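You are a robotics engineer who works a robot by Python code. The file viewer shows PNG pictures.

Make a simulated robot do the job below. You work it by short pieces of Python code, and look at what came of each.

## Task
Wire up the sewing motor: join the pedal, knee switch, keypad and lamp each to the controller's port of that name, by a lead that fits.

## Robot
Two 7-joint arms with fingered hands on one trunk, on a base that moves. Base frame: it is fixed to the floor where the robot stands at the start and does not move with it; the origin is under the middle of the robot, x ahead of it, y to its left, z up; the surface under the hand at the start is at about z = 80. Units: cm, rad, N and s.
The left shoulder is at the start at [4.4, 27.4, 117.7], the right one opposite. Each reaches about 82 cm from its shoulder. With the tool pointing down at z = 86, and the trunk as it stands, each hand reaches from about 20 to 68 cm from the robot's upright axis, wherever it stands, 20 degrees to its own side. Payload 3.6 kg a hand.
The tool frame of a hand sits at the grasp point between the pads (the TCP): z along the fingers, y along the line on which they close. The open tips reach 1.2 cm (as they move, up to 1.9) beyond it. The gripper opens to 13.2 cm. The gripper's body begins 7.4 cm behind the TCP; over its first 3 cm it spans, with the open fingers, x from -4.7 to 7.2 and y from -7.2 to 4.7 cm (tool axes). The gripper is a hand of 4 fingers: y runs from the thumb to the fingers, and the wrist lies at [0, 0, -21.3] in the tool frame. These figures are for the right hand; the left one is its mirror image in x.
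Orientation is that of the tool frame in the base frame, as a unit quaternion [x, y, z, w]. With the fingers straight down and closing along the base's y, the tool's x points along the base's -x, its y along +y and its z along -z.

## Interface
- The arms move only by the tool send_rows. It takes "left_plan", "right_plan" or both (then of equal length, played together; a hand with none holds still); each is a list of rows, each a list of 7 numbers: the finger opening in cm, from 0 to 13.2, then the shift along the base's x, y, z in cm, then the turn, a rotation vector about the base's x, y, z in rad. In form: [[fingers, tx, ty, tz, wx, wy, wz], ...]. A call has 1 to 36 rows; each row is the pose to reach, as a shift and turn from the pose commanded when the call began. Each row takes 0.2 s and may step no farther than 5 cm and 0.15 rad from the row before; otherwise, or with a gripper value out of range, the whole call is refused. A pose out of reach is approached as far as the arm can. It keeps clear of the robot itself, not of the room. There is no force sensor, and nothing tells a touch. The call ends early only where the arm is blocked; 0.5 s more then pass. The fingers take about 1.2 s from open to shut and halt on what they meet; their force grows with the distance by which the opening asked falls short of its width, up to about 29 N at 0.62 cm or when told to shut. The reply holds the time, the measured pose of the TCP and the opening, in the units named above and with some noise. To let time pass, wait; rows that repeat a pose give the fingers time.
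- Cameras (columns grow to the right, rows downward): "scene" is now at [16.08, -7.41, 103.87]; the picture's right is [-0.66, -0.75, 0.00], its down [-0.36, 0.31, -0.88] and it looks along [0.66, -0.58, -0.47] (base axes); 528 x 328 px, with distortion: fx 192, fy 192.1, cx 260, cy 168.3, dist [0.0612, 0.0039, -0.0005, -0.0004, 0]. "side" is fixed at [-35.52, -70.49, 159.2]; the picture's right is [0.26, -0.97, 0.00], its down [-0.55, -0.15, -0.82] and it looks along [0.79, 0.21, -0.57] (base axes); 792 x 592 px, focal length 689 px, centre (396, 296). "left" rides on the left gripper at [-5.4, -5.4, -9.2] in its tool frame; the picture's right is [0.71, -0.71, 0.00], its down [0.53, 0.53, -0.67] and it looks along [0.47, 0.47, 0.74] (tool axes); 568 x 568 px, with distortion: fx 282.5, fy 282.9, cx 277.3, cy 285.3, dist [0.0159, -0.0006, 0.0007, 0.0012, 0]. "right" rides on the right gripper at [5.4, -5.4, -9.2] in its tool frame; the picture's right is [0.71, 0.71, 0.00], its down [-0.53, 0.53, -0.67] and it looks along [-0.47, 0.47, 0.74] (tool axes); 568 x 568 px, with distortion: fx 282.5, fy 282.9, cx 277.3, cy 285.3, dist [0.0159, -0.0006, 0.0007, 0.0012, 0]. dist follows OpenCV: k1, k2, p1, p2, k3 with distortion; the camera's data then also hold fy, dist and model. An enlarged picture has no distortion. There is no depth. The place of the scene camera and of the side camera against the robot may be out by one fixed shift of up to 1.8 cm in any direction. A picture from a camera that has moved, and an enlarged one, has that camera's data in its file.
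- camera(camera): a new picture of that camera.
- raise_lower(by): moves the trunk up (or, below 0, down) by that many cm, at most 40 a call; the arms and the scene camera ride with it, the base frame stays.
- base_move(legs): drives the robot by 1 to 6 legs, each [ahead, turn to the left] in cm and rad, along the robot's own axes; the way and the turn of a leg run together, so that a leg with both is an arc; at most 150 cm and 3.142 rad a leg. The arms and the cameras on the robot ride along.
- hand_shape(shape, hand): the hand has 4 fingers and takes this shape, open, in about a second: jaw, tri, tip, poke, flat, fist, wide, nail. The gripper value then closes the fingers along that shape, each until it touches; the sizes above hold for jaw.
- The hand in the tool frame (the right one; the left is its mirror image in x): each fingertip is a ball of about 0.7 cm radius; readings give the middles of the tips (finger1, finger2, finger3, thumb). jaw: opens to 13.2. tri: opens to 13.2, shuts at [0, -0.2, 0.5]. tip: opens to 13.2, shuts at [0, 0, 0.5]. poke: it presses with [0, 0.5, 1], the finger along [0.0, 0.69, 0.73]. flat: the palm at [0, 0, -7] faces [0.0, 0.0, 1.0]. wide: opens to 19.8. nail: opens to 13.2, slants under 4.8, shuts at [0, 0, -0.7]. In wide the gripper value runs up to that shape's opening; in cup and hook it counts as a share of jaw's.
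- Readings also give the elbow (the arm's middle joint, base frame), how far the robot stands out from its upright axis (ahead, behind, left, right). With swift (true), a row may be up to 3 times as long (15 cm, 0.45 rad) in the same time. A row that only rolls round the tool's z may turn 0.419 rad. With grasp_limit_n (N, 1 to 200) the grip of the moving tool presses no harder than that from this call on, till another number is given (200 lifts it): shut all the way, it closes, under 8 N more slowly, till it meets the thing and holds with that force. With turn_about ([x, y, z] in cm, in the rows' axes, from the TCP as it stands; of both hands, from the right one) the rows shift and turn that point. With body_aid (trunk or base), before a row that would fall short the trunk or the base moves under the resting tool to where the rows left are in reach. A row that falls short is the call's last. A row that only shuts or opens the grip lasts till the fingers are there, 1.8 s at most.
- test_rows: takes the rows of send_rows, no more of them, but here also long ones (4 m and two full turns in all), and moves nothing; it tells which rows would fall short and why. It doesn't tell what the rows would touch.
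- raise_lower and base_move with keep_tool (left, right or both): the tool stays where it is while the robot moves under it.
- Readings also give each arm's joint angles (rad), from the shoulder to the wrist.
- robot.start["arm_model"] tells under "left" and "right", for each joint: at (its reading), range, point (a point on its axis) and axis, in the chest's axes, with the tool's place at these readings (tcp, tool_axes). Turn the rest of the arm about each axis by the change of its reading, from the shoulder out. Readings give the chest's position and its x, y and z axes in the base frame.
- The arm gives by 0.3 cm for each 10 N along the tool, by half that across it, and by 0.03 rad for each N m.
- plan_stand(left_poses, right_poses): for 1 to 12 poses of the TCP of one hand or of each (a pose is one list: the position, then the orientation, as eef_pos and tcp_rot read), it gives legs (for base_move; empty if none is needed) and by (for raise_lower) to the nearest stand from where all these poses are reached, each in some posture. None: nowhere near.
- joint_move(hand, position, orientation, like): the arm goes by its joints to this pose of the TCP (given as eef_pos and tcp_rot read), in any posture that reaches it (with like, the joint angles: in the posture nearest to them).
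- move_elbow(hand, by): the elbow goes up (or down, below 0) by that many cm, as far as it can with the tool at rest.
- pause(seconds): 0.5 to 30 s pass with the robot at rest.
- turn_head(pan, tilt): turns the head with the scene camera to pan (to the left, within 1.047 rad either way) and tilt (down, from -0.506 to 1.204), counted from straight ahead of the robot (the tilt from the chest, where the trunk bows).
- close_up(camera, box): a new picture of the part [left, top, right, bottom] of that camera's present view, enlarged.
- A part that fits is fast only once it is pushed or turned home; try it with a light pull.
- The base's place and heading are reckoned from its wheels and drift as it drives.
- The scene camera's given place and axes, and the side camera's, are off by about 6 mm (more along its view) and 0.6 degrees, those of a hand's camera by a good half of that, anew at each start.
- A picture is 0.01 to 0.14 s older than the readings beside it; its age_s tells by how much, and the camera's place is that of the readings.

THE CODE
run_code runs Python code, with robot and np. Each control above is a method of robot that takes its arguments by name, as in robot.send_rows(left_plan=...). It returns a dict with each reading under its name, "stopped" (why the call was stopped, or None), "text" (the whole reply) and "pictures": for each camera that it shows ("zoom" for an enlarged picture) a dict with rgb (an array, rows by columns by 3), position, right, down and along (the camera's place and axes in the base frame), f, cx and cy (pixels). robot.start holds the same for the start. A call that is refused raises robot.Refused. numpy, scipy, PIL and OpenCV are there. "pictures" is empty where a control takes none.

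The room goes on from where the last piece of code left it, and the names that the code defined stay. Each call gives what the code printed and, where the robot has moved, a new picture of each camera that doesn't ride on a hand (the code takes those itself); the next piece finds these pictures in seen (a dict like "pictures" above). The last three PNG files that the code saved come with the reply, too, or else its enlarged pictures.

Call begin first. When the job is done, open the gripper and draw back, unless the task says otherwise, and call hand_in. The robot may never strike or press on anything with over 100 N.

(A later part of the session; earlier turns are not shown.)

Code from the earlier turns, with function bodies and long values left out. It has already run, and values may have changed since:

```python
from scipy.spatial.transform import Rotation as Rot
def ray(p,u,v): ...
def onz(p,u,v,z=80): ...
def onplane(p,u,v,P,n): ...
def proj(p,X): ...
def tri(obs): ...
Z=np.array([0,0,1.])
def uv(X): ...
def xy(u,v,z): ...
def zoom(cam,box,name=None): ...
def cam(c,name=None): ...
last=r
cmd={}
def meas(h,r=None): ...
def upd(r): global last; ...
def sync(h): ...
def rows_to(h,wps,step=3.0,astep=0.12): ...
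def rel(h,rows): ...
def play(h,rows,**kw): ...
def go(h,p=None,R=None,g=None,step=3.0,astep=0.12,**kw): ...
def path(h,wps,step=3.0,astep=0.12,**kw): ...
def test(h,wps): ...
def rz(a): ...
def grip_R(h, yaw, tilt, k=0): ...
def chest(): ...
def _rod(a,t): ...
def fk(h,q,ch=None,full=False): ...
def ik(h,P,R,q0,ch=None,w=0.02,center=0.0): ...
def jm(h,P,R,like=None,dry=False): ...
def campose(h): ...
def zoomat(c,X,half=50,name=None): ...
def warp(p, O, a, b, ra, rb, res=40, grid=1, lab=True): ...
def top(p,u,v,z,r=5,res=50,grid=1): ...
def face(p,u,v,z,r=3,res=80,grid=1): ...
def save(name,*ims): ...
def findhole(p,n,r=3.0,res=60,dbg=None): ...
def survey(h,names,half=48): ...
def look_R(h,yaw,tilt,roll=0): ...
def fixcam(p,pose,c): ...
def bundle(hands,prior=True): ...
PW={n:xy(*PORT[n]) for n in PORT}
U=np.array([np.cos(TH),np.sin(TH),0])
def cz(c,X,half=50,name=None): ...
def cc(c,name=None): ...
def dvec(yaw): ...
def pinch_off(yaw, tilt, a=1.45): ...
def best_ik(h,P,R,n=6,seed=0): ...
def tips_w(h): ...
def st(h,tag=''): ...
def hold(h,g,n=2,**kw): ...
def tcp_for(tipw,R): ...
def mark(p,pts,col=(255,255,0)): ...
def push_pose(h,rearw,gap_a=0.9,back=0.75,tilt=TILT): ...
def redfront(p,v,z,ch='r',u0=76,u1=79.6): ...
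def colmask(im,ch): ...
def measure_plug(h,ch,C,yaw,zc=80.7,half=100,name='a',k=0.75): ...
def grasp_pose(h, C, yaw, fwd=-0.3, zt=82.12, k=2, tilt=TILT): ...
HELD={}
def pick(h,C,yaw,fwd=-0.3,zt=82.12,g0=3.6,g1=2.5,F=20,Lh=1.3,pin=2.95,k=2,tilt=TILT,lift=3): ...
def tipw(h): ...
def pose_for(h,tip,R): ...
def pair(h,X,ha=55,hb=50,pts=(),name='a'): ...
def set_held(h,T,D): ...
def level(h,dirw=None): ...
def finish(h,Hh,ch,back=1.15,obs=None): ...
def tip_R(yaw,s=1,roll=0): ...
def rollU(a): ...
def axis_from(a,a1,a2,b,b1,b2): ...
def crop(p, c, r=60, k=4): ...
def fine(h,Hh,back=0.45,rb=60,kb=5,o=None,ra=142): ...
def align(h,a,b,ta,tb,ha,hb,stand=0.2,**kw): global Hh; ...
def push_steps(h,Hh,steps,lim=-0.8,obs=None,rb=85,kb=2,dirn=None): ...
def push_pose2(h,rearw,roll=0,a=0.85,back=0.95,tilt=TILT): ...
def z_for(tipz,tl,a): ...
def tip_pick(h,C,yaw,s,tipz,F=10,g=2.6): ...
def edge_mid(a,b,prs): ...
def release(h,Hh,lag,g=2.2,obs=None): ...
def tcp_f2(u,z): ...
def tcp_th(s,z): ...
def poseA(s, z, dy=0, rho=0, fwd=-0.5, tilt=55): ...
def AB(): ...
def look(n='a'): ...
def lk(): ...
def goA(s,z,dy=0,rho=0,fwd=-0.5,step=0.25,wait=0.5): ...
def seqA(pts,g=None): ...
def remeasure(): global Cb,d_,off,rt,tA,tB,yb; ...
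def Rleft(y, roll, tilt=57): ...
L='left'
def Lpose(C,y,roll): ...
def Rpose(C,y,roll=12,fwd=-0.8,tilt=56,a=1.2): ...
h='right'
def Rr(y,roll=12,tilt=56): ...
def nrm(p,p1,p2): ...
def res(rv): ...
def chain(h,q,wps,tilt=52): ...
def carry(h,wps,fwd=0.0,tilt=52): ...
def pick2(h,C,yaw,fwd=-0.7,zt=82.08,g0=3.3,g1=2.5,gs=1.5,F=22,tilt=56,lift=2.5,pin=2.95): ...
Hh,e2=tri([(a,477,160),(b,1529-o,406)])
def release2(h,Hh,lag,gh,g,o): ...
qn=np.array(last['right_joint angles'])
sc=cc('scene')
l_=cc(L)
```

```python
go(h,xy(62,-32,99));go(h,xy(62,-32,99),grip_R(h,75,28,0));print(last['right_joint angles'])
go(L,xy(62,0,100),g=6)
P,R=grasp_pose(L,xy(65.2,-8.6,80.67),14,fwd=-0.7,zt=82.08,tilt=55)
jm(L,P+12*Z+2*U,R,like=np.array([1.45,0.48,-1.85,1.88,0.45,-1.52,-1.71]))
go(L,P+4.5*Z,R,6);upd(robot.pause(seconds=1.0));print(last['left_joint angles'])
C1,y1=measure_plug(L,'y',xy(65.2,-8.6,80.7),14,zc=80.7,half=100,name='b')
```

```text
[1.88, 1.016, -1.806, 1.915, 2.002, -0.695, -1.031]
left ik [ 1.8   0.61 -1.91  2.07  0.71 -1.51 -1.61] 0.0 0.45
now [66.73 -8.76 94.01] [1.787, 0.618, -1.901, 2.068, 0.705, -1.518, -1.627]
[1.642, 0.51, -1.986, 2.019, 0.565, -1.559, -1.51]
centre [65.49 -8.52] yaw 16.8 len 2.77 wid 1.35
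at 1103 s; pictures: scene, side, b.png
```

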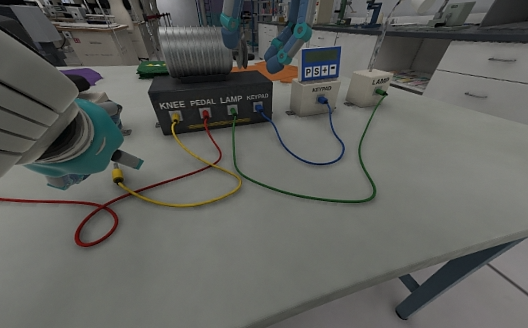

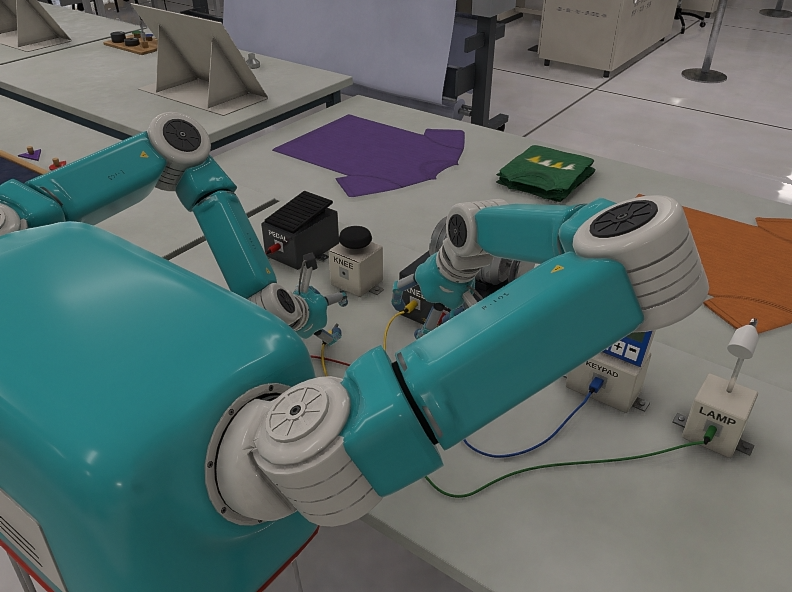

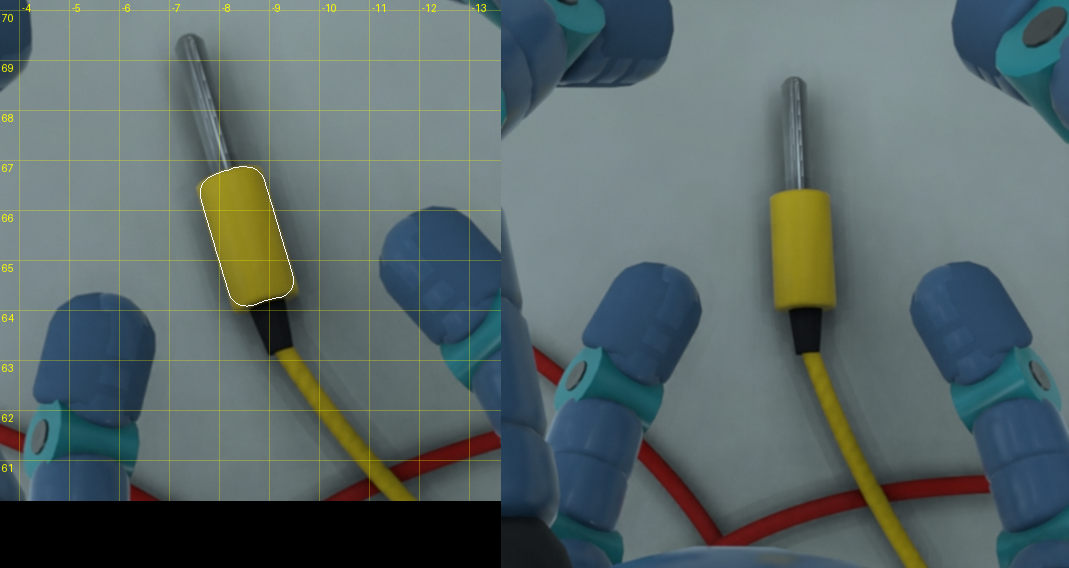

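```python
upd(robot.pause(seconds=2.0))
C1b,y1b=measure_plug(L,'y',C1,y1,zc=80.7,half=100,name=None)
assert np.linalg.norm(C1b-C1)<0.12
C1b[2]=80.67
pick2(L,C1b,y1b,fwd=-0.75,zt=82.1,g0=3.5,g1=2.5,gs=1.0,F=22,tilt=55)
```

```text
centre [65.48 -8.52] yaw 16.6 len 2.76 wid 1.35
pre err [0.04 0.11 0.14] rot [-0.07 -0.07 -0.11] gap 2.39 tips [[-1.9, -0.03, 0.47], [-0.01, 1.89, 0.5], [2.0, -0.06, 0.53], [0.05, -1.95, 0.51]]
[83.09 80.86 80.81 83.05]
shut err [ 0.1  -0.06  0.04] rot [-0.07 -0.07 -0.11] gap 1.83 tips [[-0.17, -0.01, -0.22], [0.1, 1.36, 0.41], [1.44, -0.04, 0.4], [0.0, -0.74, 0.09]]
up err [0.15 0.09 0.04] rot [-0.07 -0.07 -0.11] gap 1.83 tips [[-0.17, -0.01, -0.22], [0.1, 1.36, 0.41], [1.44, -0.04, 0.4], [0.0, -0.74, 0.09]]
at 1118 s; pictures: scene, side, a.png
```

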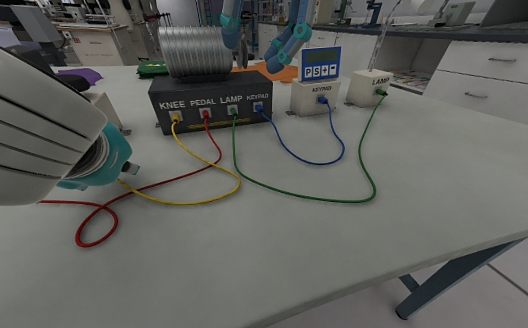

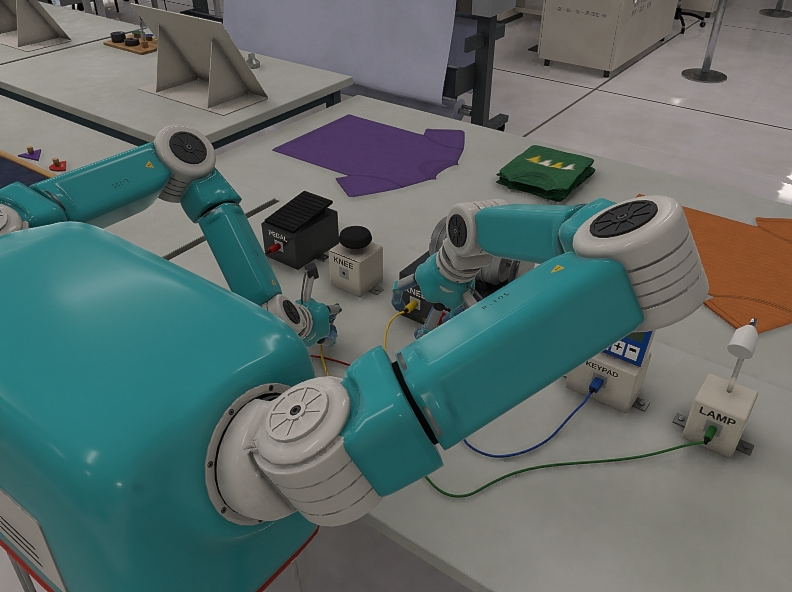

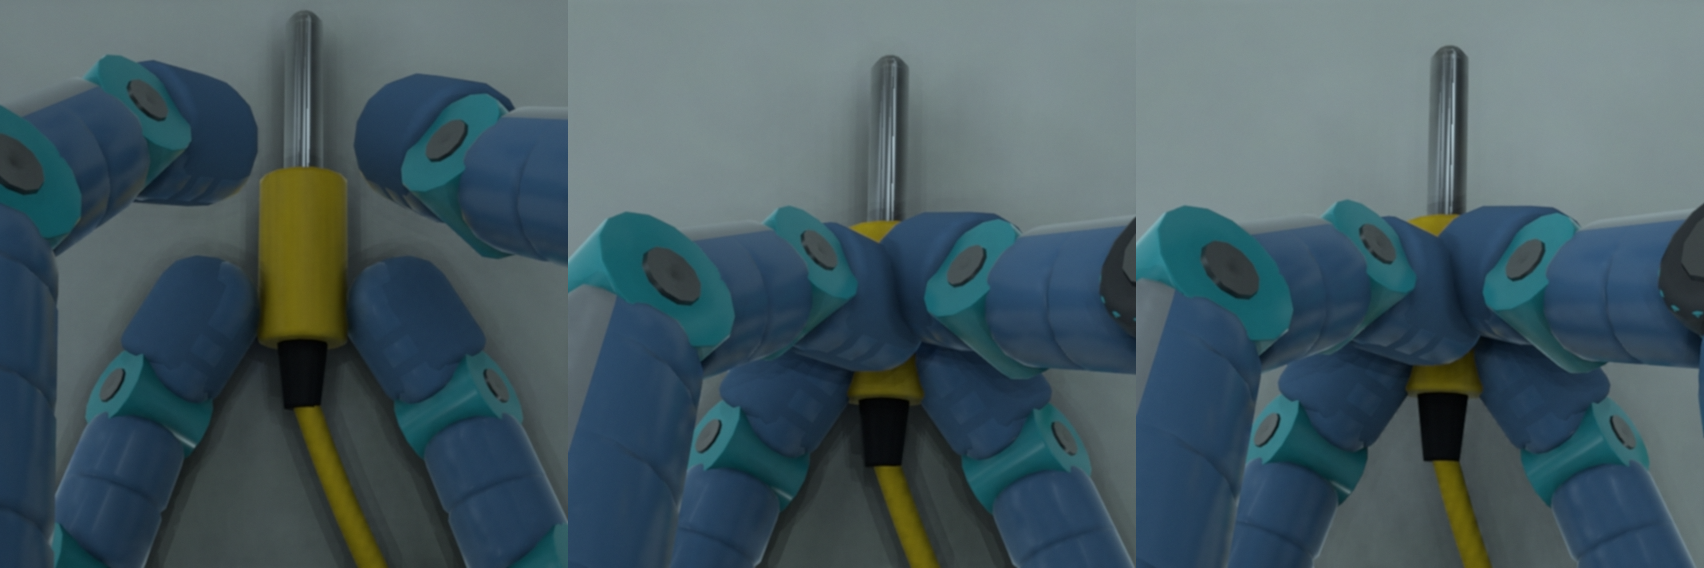

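```python
h='left';Hh=PW['knee'].copy()
Rn=grip_R(h,8,55,2);go(h,pose_for(h,xy(72,-4,85.5),Rn),Rn,step=1.2,astep=0.06)
Rn=grip_R(h,0,55,2);go(h,pose_for(h,Hh-3*U+0.1*Z,Rn),Rn,step=1.2,astep=0.06);print(last['left_joint angles'])
go('right',xy(66,-22,95),g=13.2);go('right',xy(67.5,-18,93),grip_R('right',77,28,0));upd(robot.pause(seconds=0.8));st(h);print(last['right_joint angles'])
T,D=tipw(h);a,b=pair(h,Hh-2.8*U,65,50,[T,Hh])
```

```text
[1.653, 0.813, -2.154, 1.958, 0.236, -1.075, -1.653]
 err [-0.01 -0.08  0.04] rot [-0.06  0.06  0.29] gap 1.83 tips [[-0.17, -0.01, -0.22], [0.1, 1.36, 0.41], [1.44, -0.04, 0.4], [0.0, -0.74, 0.09]]
[1.772, 0.504, -1.745, 1.405, 2.019, -0.705, -1.059]
at 1126 s; pictures: scene, side, a.png
```

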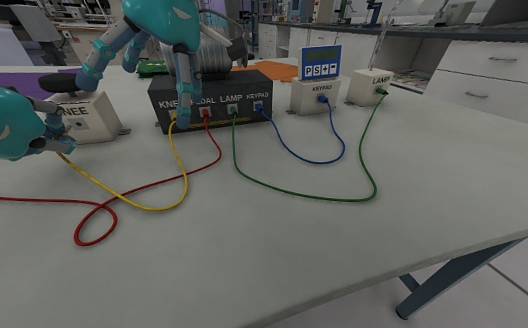

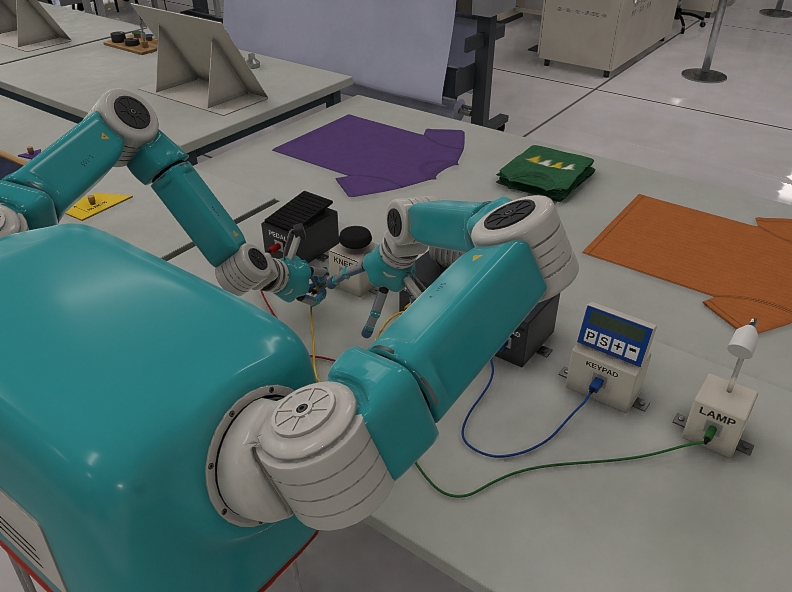

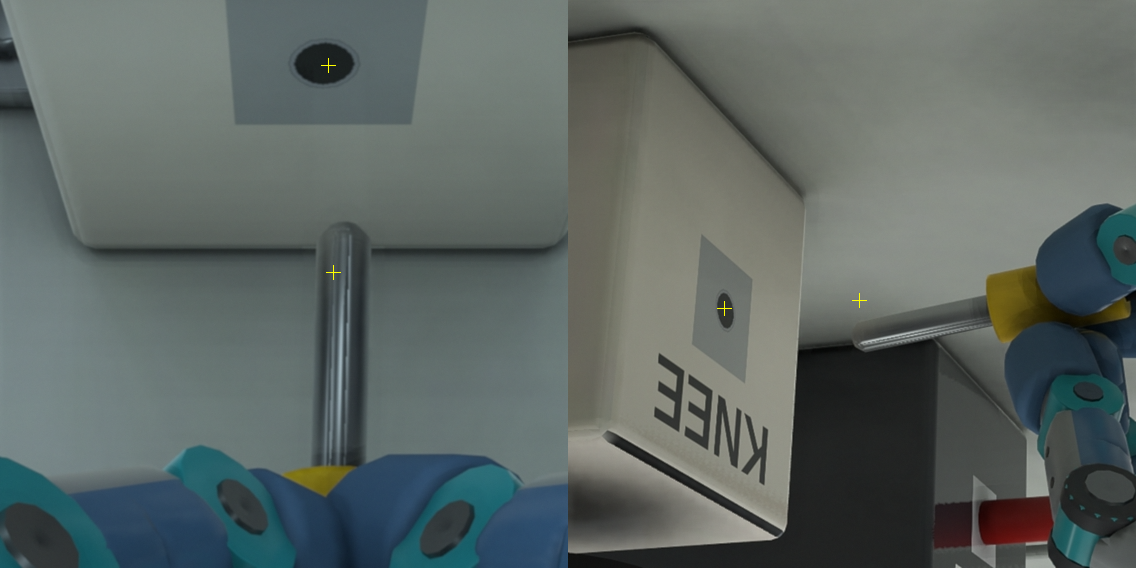

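```python
o=568
D=axis_from(a,(338,463),(344,245),b,(988-o,311.5),(866-o,335.5))
T,e=tri([(a,344.5,230),(b,855-o,338)]);Hh,e2=tri([(a,324,63),(b,725.5-o,310.5)])
print(uv(D),np.degrees(np.arcsin(D[2])),uv(T),e,uv(Hh),e2)
set_held(h,T,D);Rn=level(h)
go(h,pose_for(h,Hh-2.5*U,Rn),Rn,step=0.8,astep=0.05)
go(h,pose_for(h,Hh-0.8*U,Rn),Rn,step=0.6);upd(robot.pause(seconds=0.8));st(h)
a,b=fine(h,Hh,back=1.4,rb=130,kb=3,ra=240)
```

```text
[ 0.99 -0.03  0.12] 6.61490530109231 [76.42 -1.03 85.46] [0. 0.] [79.44 -0.81 84.48] [0.01 0.01]
 err [ 0.05 -0.03  0.13] rot [-0.15  0.01  0.13] gap 1.83 tips [[-0.17, -0.01, -0.22], [0.1, 1.36, 0.41], [1.44, -0.04, 0.4], [0.0, -0.74, 0.09]]
b starts at x = 960
at 1132 s; pictures: scene, side, a.png
```

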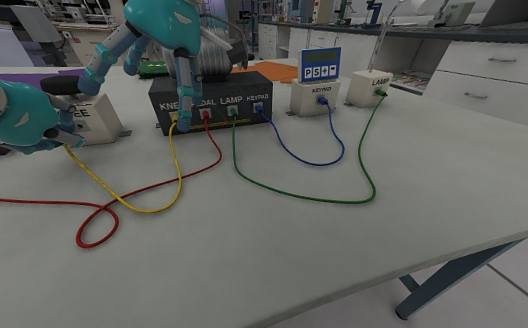

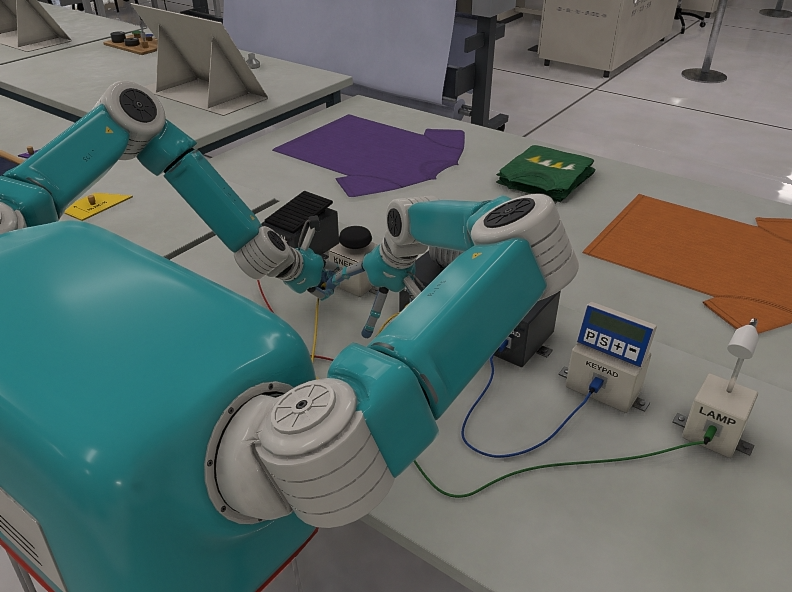

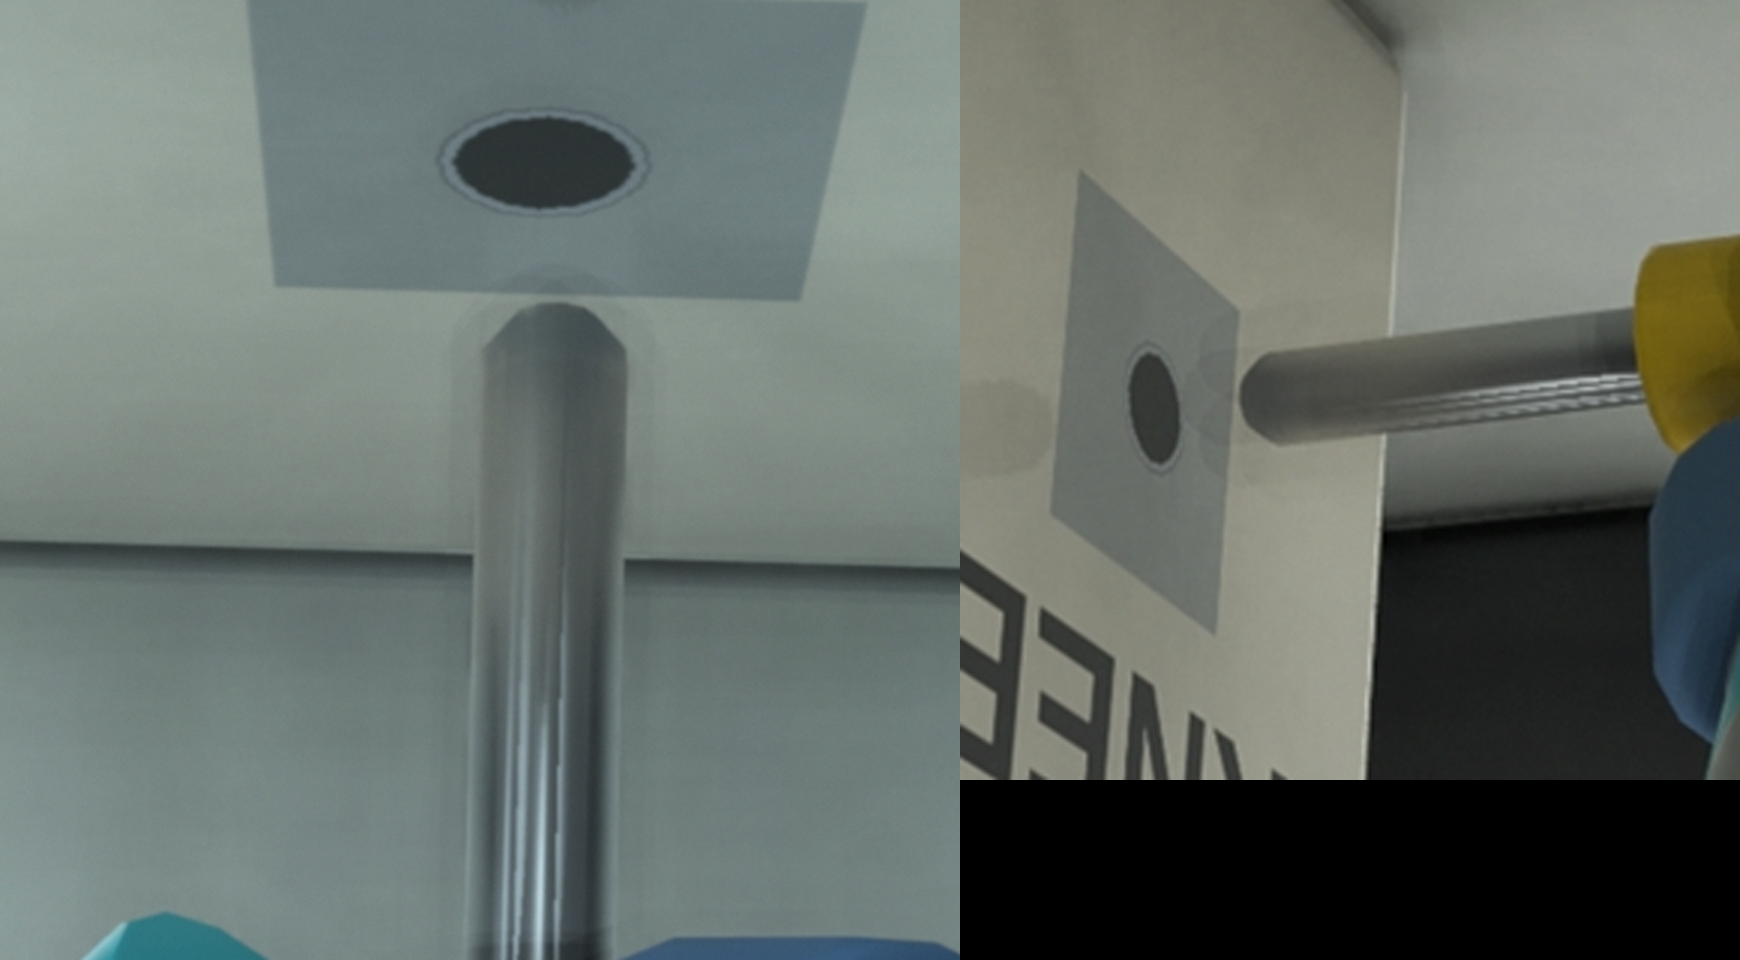

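```python
o=960
D=axis_from(a,(541,940),(555,370),b,(1635-o,356),(1285-o,397))
T,e=tri([(a,556,320),(b,1252-o,401)]);Hh,e2=tri([(a,544,162),(b,1154.5-o,408)])
print(uv(D),np.degrees(np.arcsin(D[2])),uv(T),e,uv(Hh),e2,uv(Hh-T))
set_held(h,T,D);Rn=Rot.from_rotvec(np.cross(D,U))*cmd[h][1]
Pn=cmd[h][0]+(Hh-0.25*U-T)+(cmd[h][1].apply(HELD[h][0])-Rn.apply(HELD[h][0]))
go(h,Pn,Rn,step=0.4,astep=0.03);upd(robot.pause(seconds=0.8));st(h)
a,b=fine(h,Hh,back=0.5,rb=90,kb=4,ra=170)
```

```text
[1.   0.01 0.01] 0.7953928828722572 [78.64 -1.09 84.62] [0.04 0.04] [79.37 -1.02 84.57] [0.04 0.04] [ 0.73  0.07 -0.05]
 err [-0.01 -0.05  0.05] rot [-0.3  -0.09  0.07] gap 1.83 tips [[-0.17, -0.01, -0.22], [0.1, 1.36, 0.41], [1.44, -0.04, 0.4], [0.0, -0.74, 0.09]]
b starts at x = 680
at 1136 s; pictures: scene, side, a.png
```

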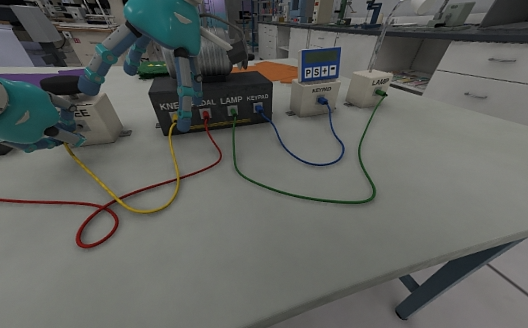

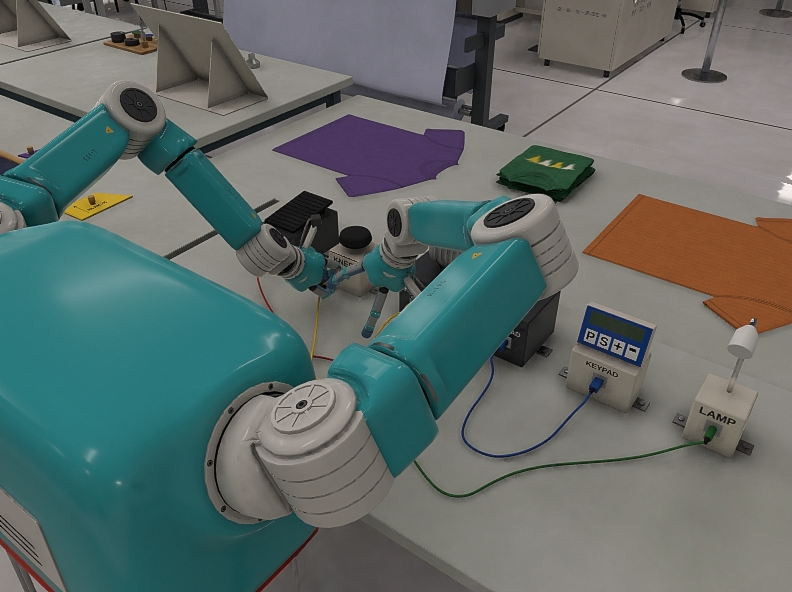

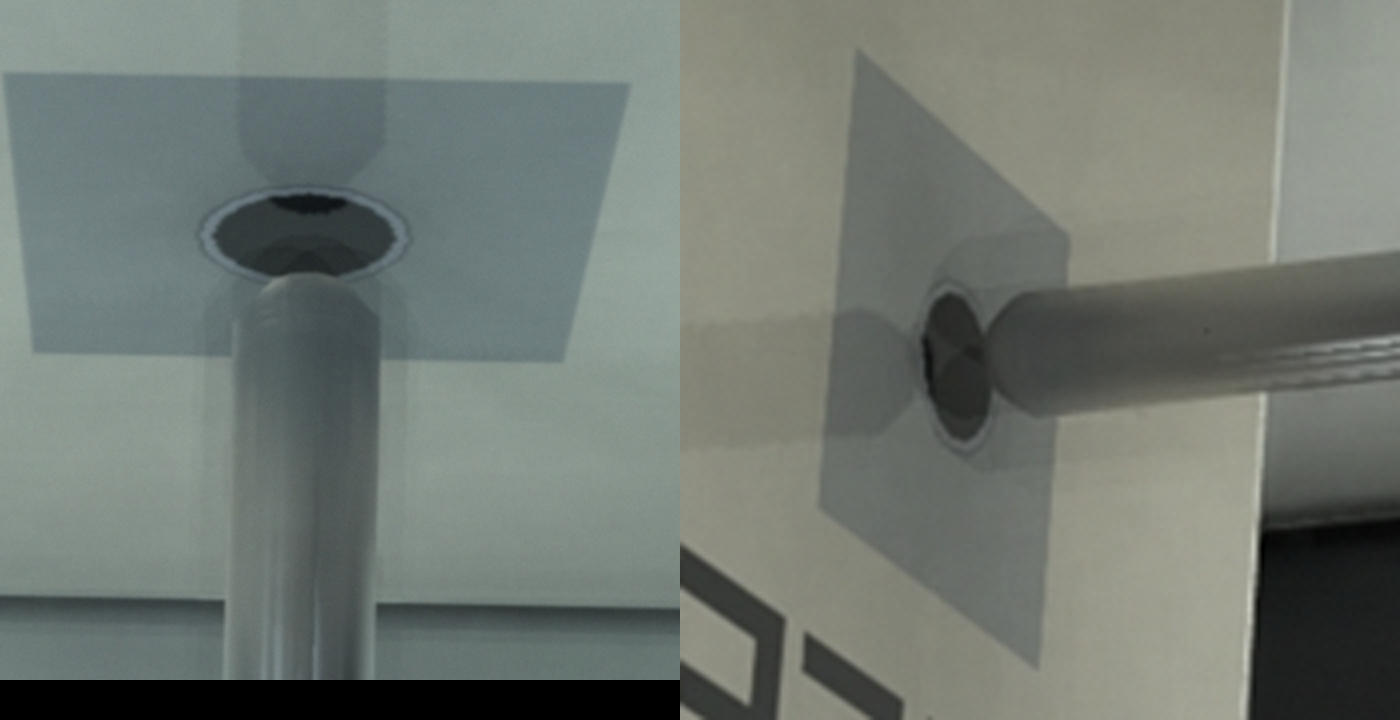

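```python
hold(h,1.0,3,grasp_limit_n=28)
push_steps(h,Hh,[0.3,0.3,0.4,0.4,0.4,0.4,0.3,0.25],lim=-0.55,rb=100,kb=2)
```

```text
0.3 err [-0.03 -0.02  0.15] u 74.88
0.3 err [ 0.13 -0.01  0.02] u 75.33
0.4 err [0.03 0.15 0.11] u 75.64
0.4 err [0.1  0.   0.08] u 76.1
0.4 err [-0.03  0.18  0.19] u 76.37
0.4 err [-0.22 -0.03  0.26] u 76.58
0.3 err [-0.27 -0.01 -0.07] u 76.83
0.25 err [-0.45  0.05  0.05] u 76.9
at 1151 s; pictures: scene, side, a.png
```

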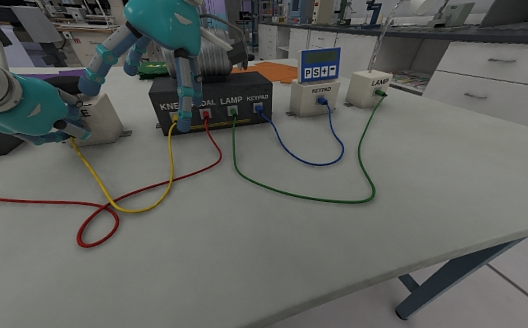

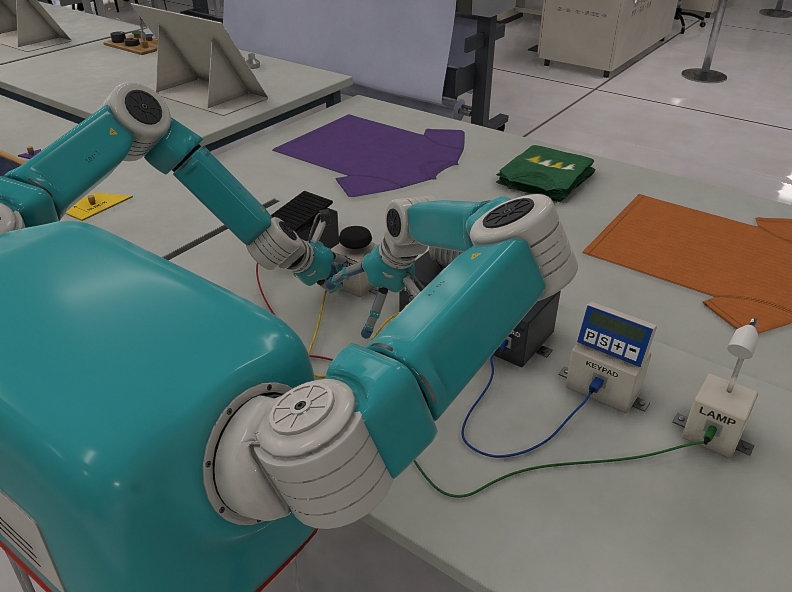

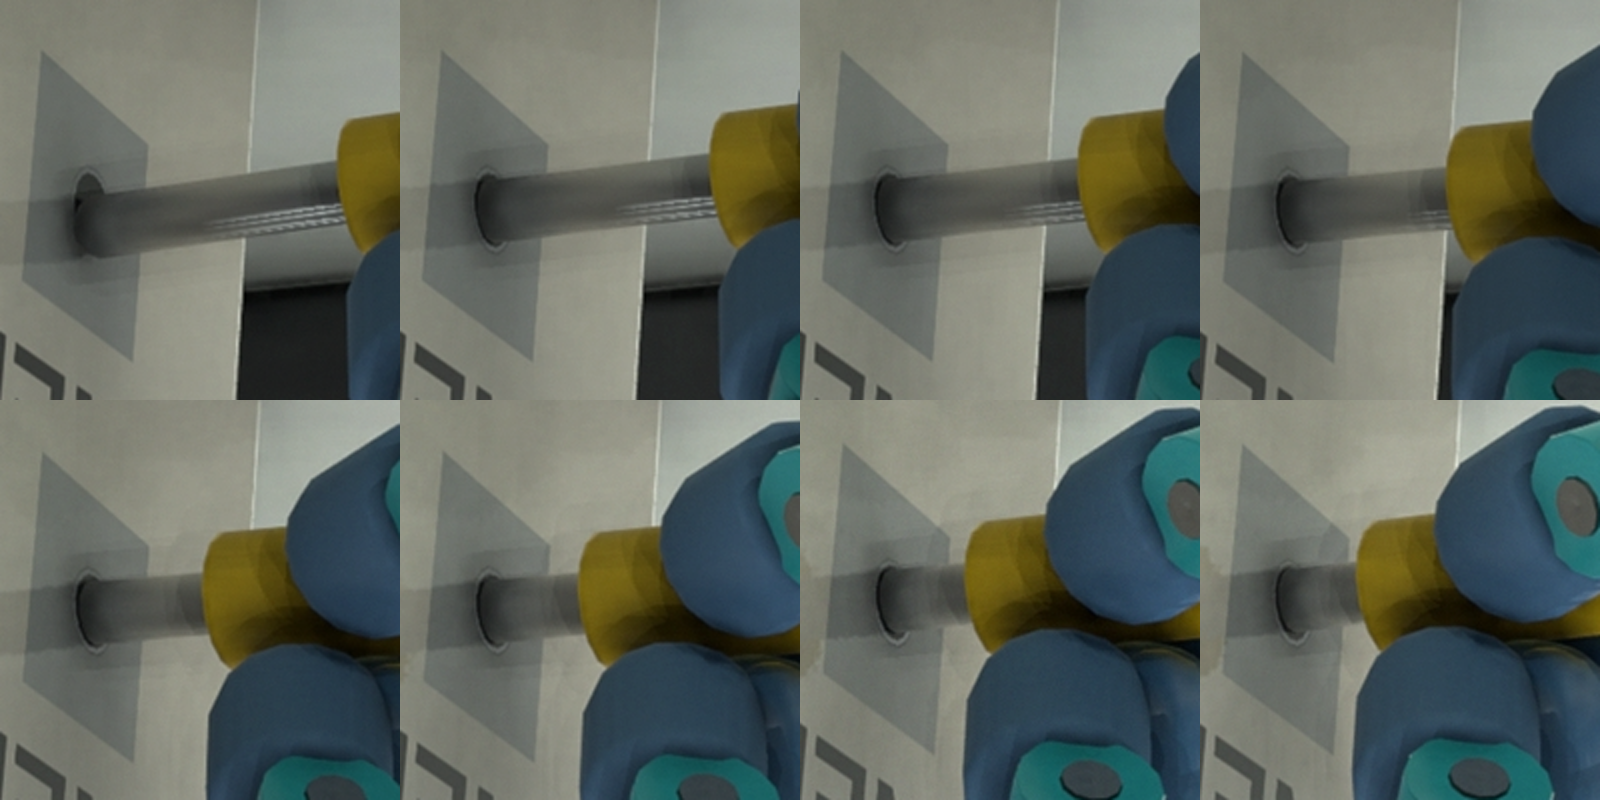

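```python
push_steps(h,Hh,[0.17]*8,lim=-0.88,rb=100,kb=2);st(h)
```

```text
0.17 err [-0.58  0.06  0.05] u 76.94
0.17 err [-0.4  -0.11  0.05] u 77.3
0.17 err [-0.3  -0.17 -0.03] u 77.56
0.17 err [-0.52  0.03  0.05] u 77.51
0.17 err [-0.41 -0.01  0.05] u 77.79
0.17 err [-0.41 -0.13 -0.01] u 77.96
0.17 err [-0.57 -0.13  0.  ] u 77.98
0.17 err [-0.73 -0.13  0.01] u 77.99
 err [-0.73 -0.13  0.01] rot [0.03 0.65 0.13] gap 1.81 tips [[-0.21, 0.03, -0.27], [0.1, 1.36, 0.41], [1.44, -0.04, 0.4], [0.0, -0.74, 0.09]]
at 1163 s; pictures: scene, side, a.png
```

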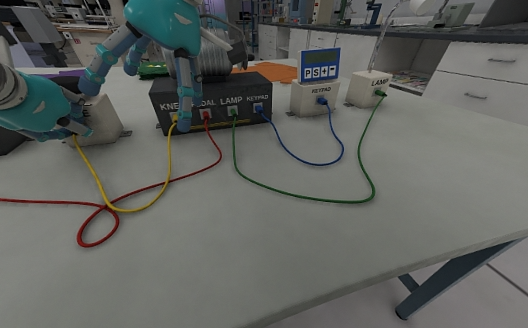

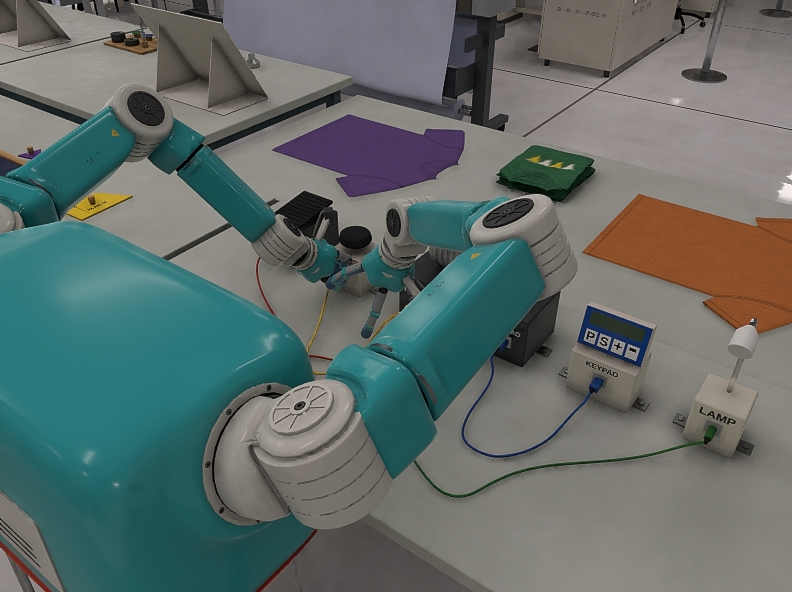

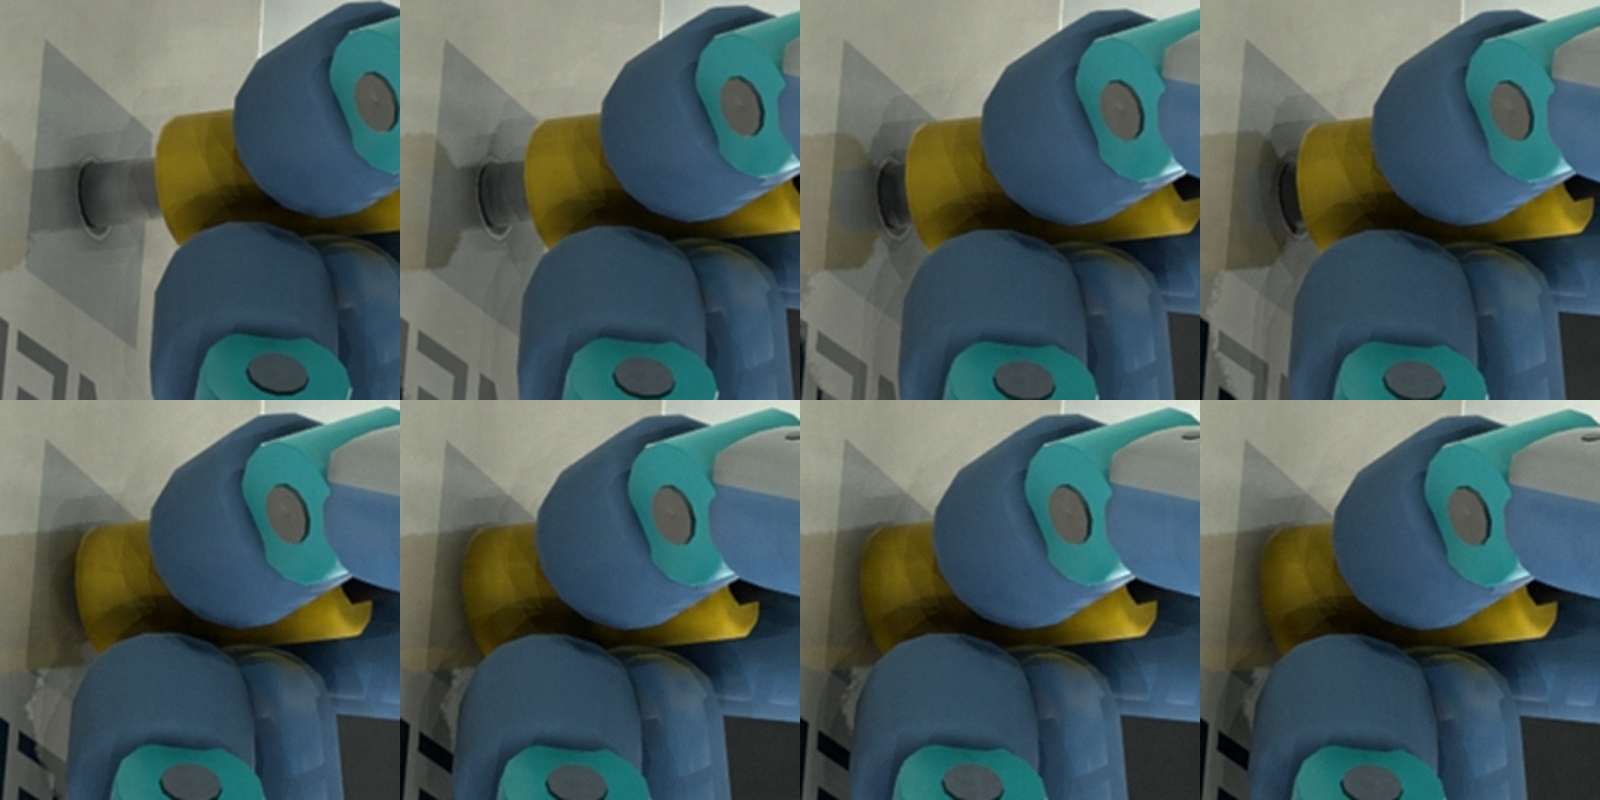

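```python
push_steps(h,Hh,[0.12],lim=-0.88,rb=100,kb=2)
release2(h,Hh,0.83,1.0,2.4,'right')
```

```text
0.12 err [-0.97  0.02  0.02] u 77.87
pull err [0.17 0.   0.12] rot [-0.15 -0.27  0.16] gap 2.0 tips [[-0.81, -0.01, 0.14], [0.02, 1.49, 0.42], [1.59, -0.06, 0.48], [0.04, -1.12, 0.23]]
 err [ 0.04 -0.04  0.15] rot [-0.28 -0.05  0.04] gap 2.37 tips [[-1.83, -0.01, 0.57], [-0.06, 1.89, 0.45], [1.96, -0.03, 0.55], [0.02, -1.75, 0.48]]
at 1177 s; pictures: scene, side, a.png
```

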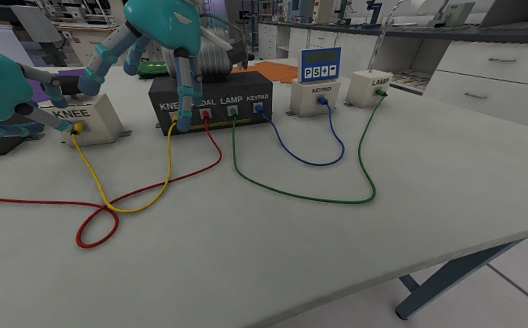

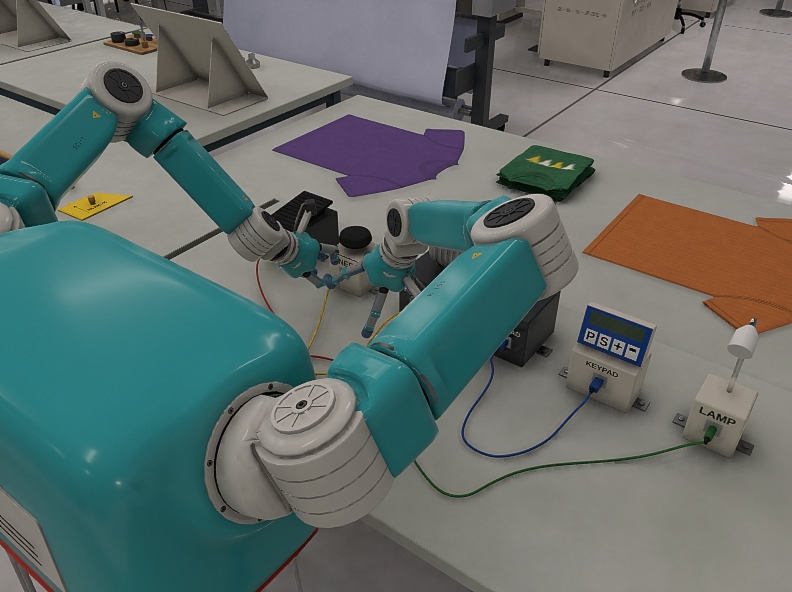

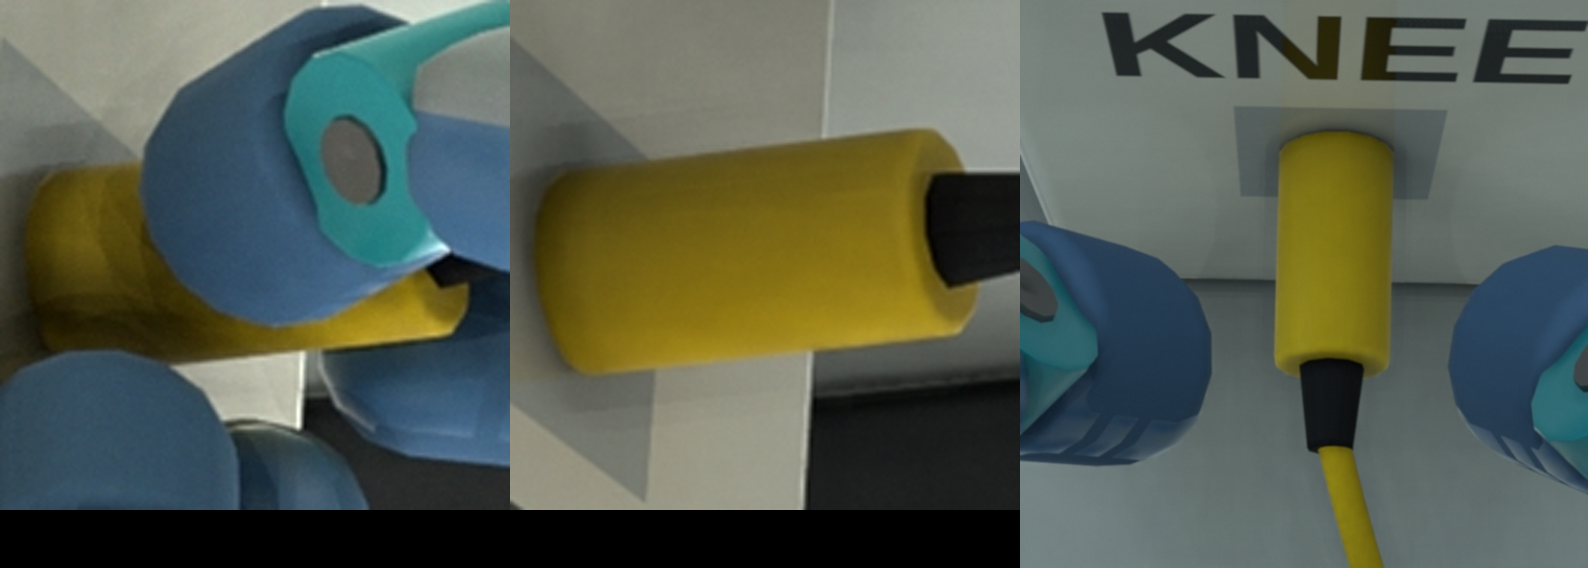

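```python
go('right',xy(64,-30,99),g=6)
go(L,cmd[L][0]+5*Z-2*U,g=6);go(L,xy(72,16,95),grip_R(L,0,42,2),6);upd(robot.pause(seconds=0.6))
p1=cz(L,PW['pedal']-1.2*U,45+5)
go('right',xy(66,-32,99),grip_R('right',0,42,2));go('right',xy(72,-28,94),g=8);upd(robot.pause(seconds=0.6));print(last['right_joint angles'])
ims=[cz('right',PW[n]-1.2*U,50)['rgb'] for n in ('KNEE','PEDAL','LAMP','KEYPAD')]
save('a',np.vstack([np.hstack(ims[:2]),np.hstack(ims[2:])]));save('b',p1['rgb'],cc('right')['rgb'])
```

```text
[2.004, 0.483, -2.056, 1.731, 1.051, -0.908, -1.951]
at 1187 s; pictures: scene, side, a.png, b.png
```

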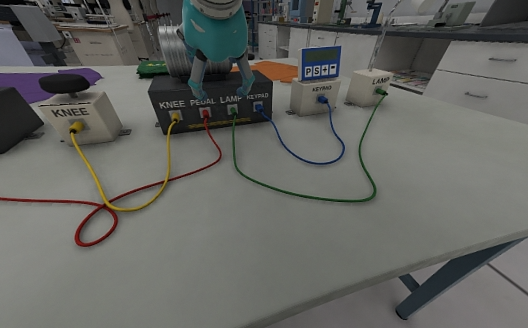

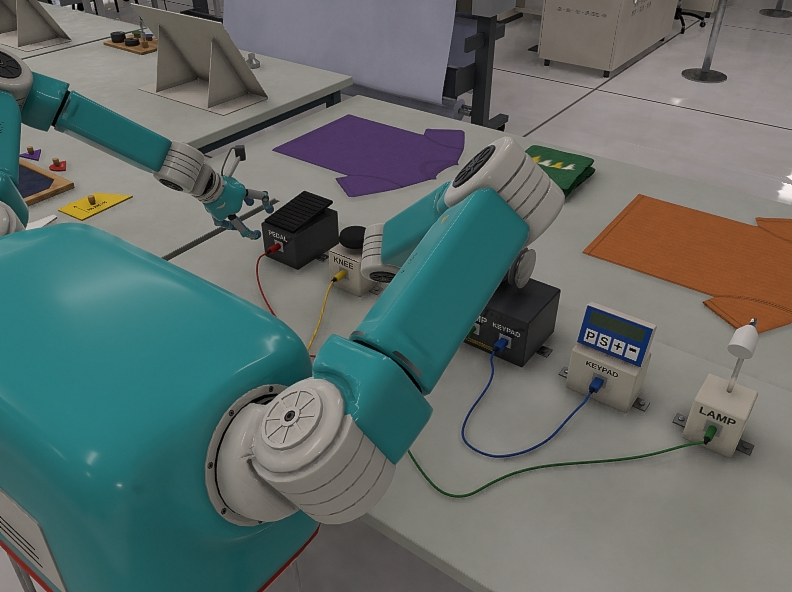

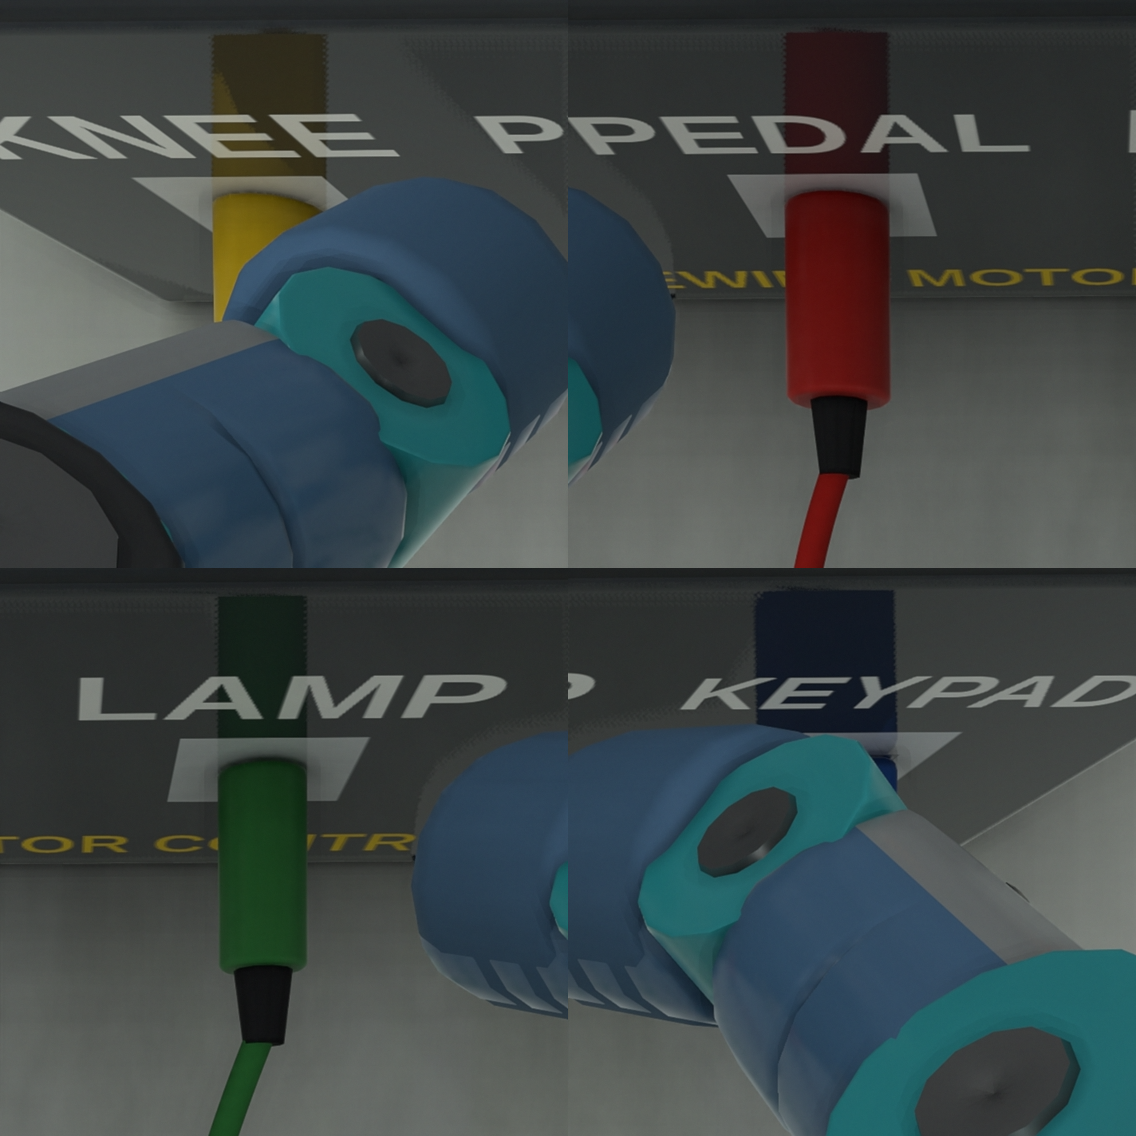

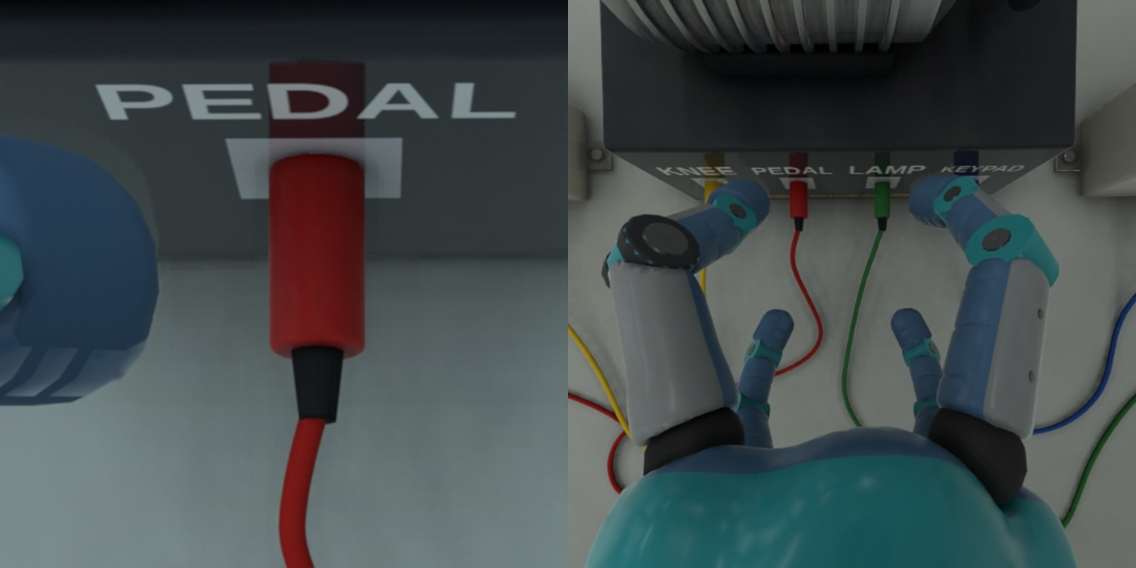

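```python
go('right',xy(66,-36,99));go('right',xy(64,-40,100),grip_R('right',0,25,2),13.2)
go(L,xy(63,12,101),grip_R(L,0,25,2),13.2);upd(robot.pause(seconds=3))
ims=[]
for n in ('keypad','lamp'):
    p=cz('side',PW[n]-1.2*U,66);ims.append(p['rgb'])
save('a',*ims)
ims=[cz('right',PW[n]-1.2*U,50)['rgb'] for n in ('KNEE','KEYPAD','keypad')];save('b',*ims)
print(last['left_finger_gap'],last['right_finger_gap'],tips_w(L)[:,2],tips_w('right')[:,2])
```

```text
13.14 13.12 [102.93  98.62  98.59 102.97] [101.63  97.29  97.27 101.51]
at 1194 s; pictures: scene, side, a.png, b.png
```

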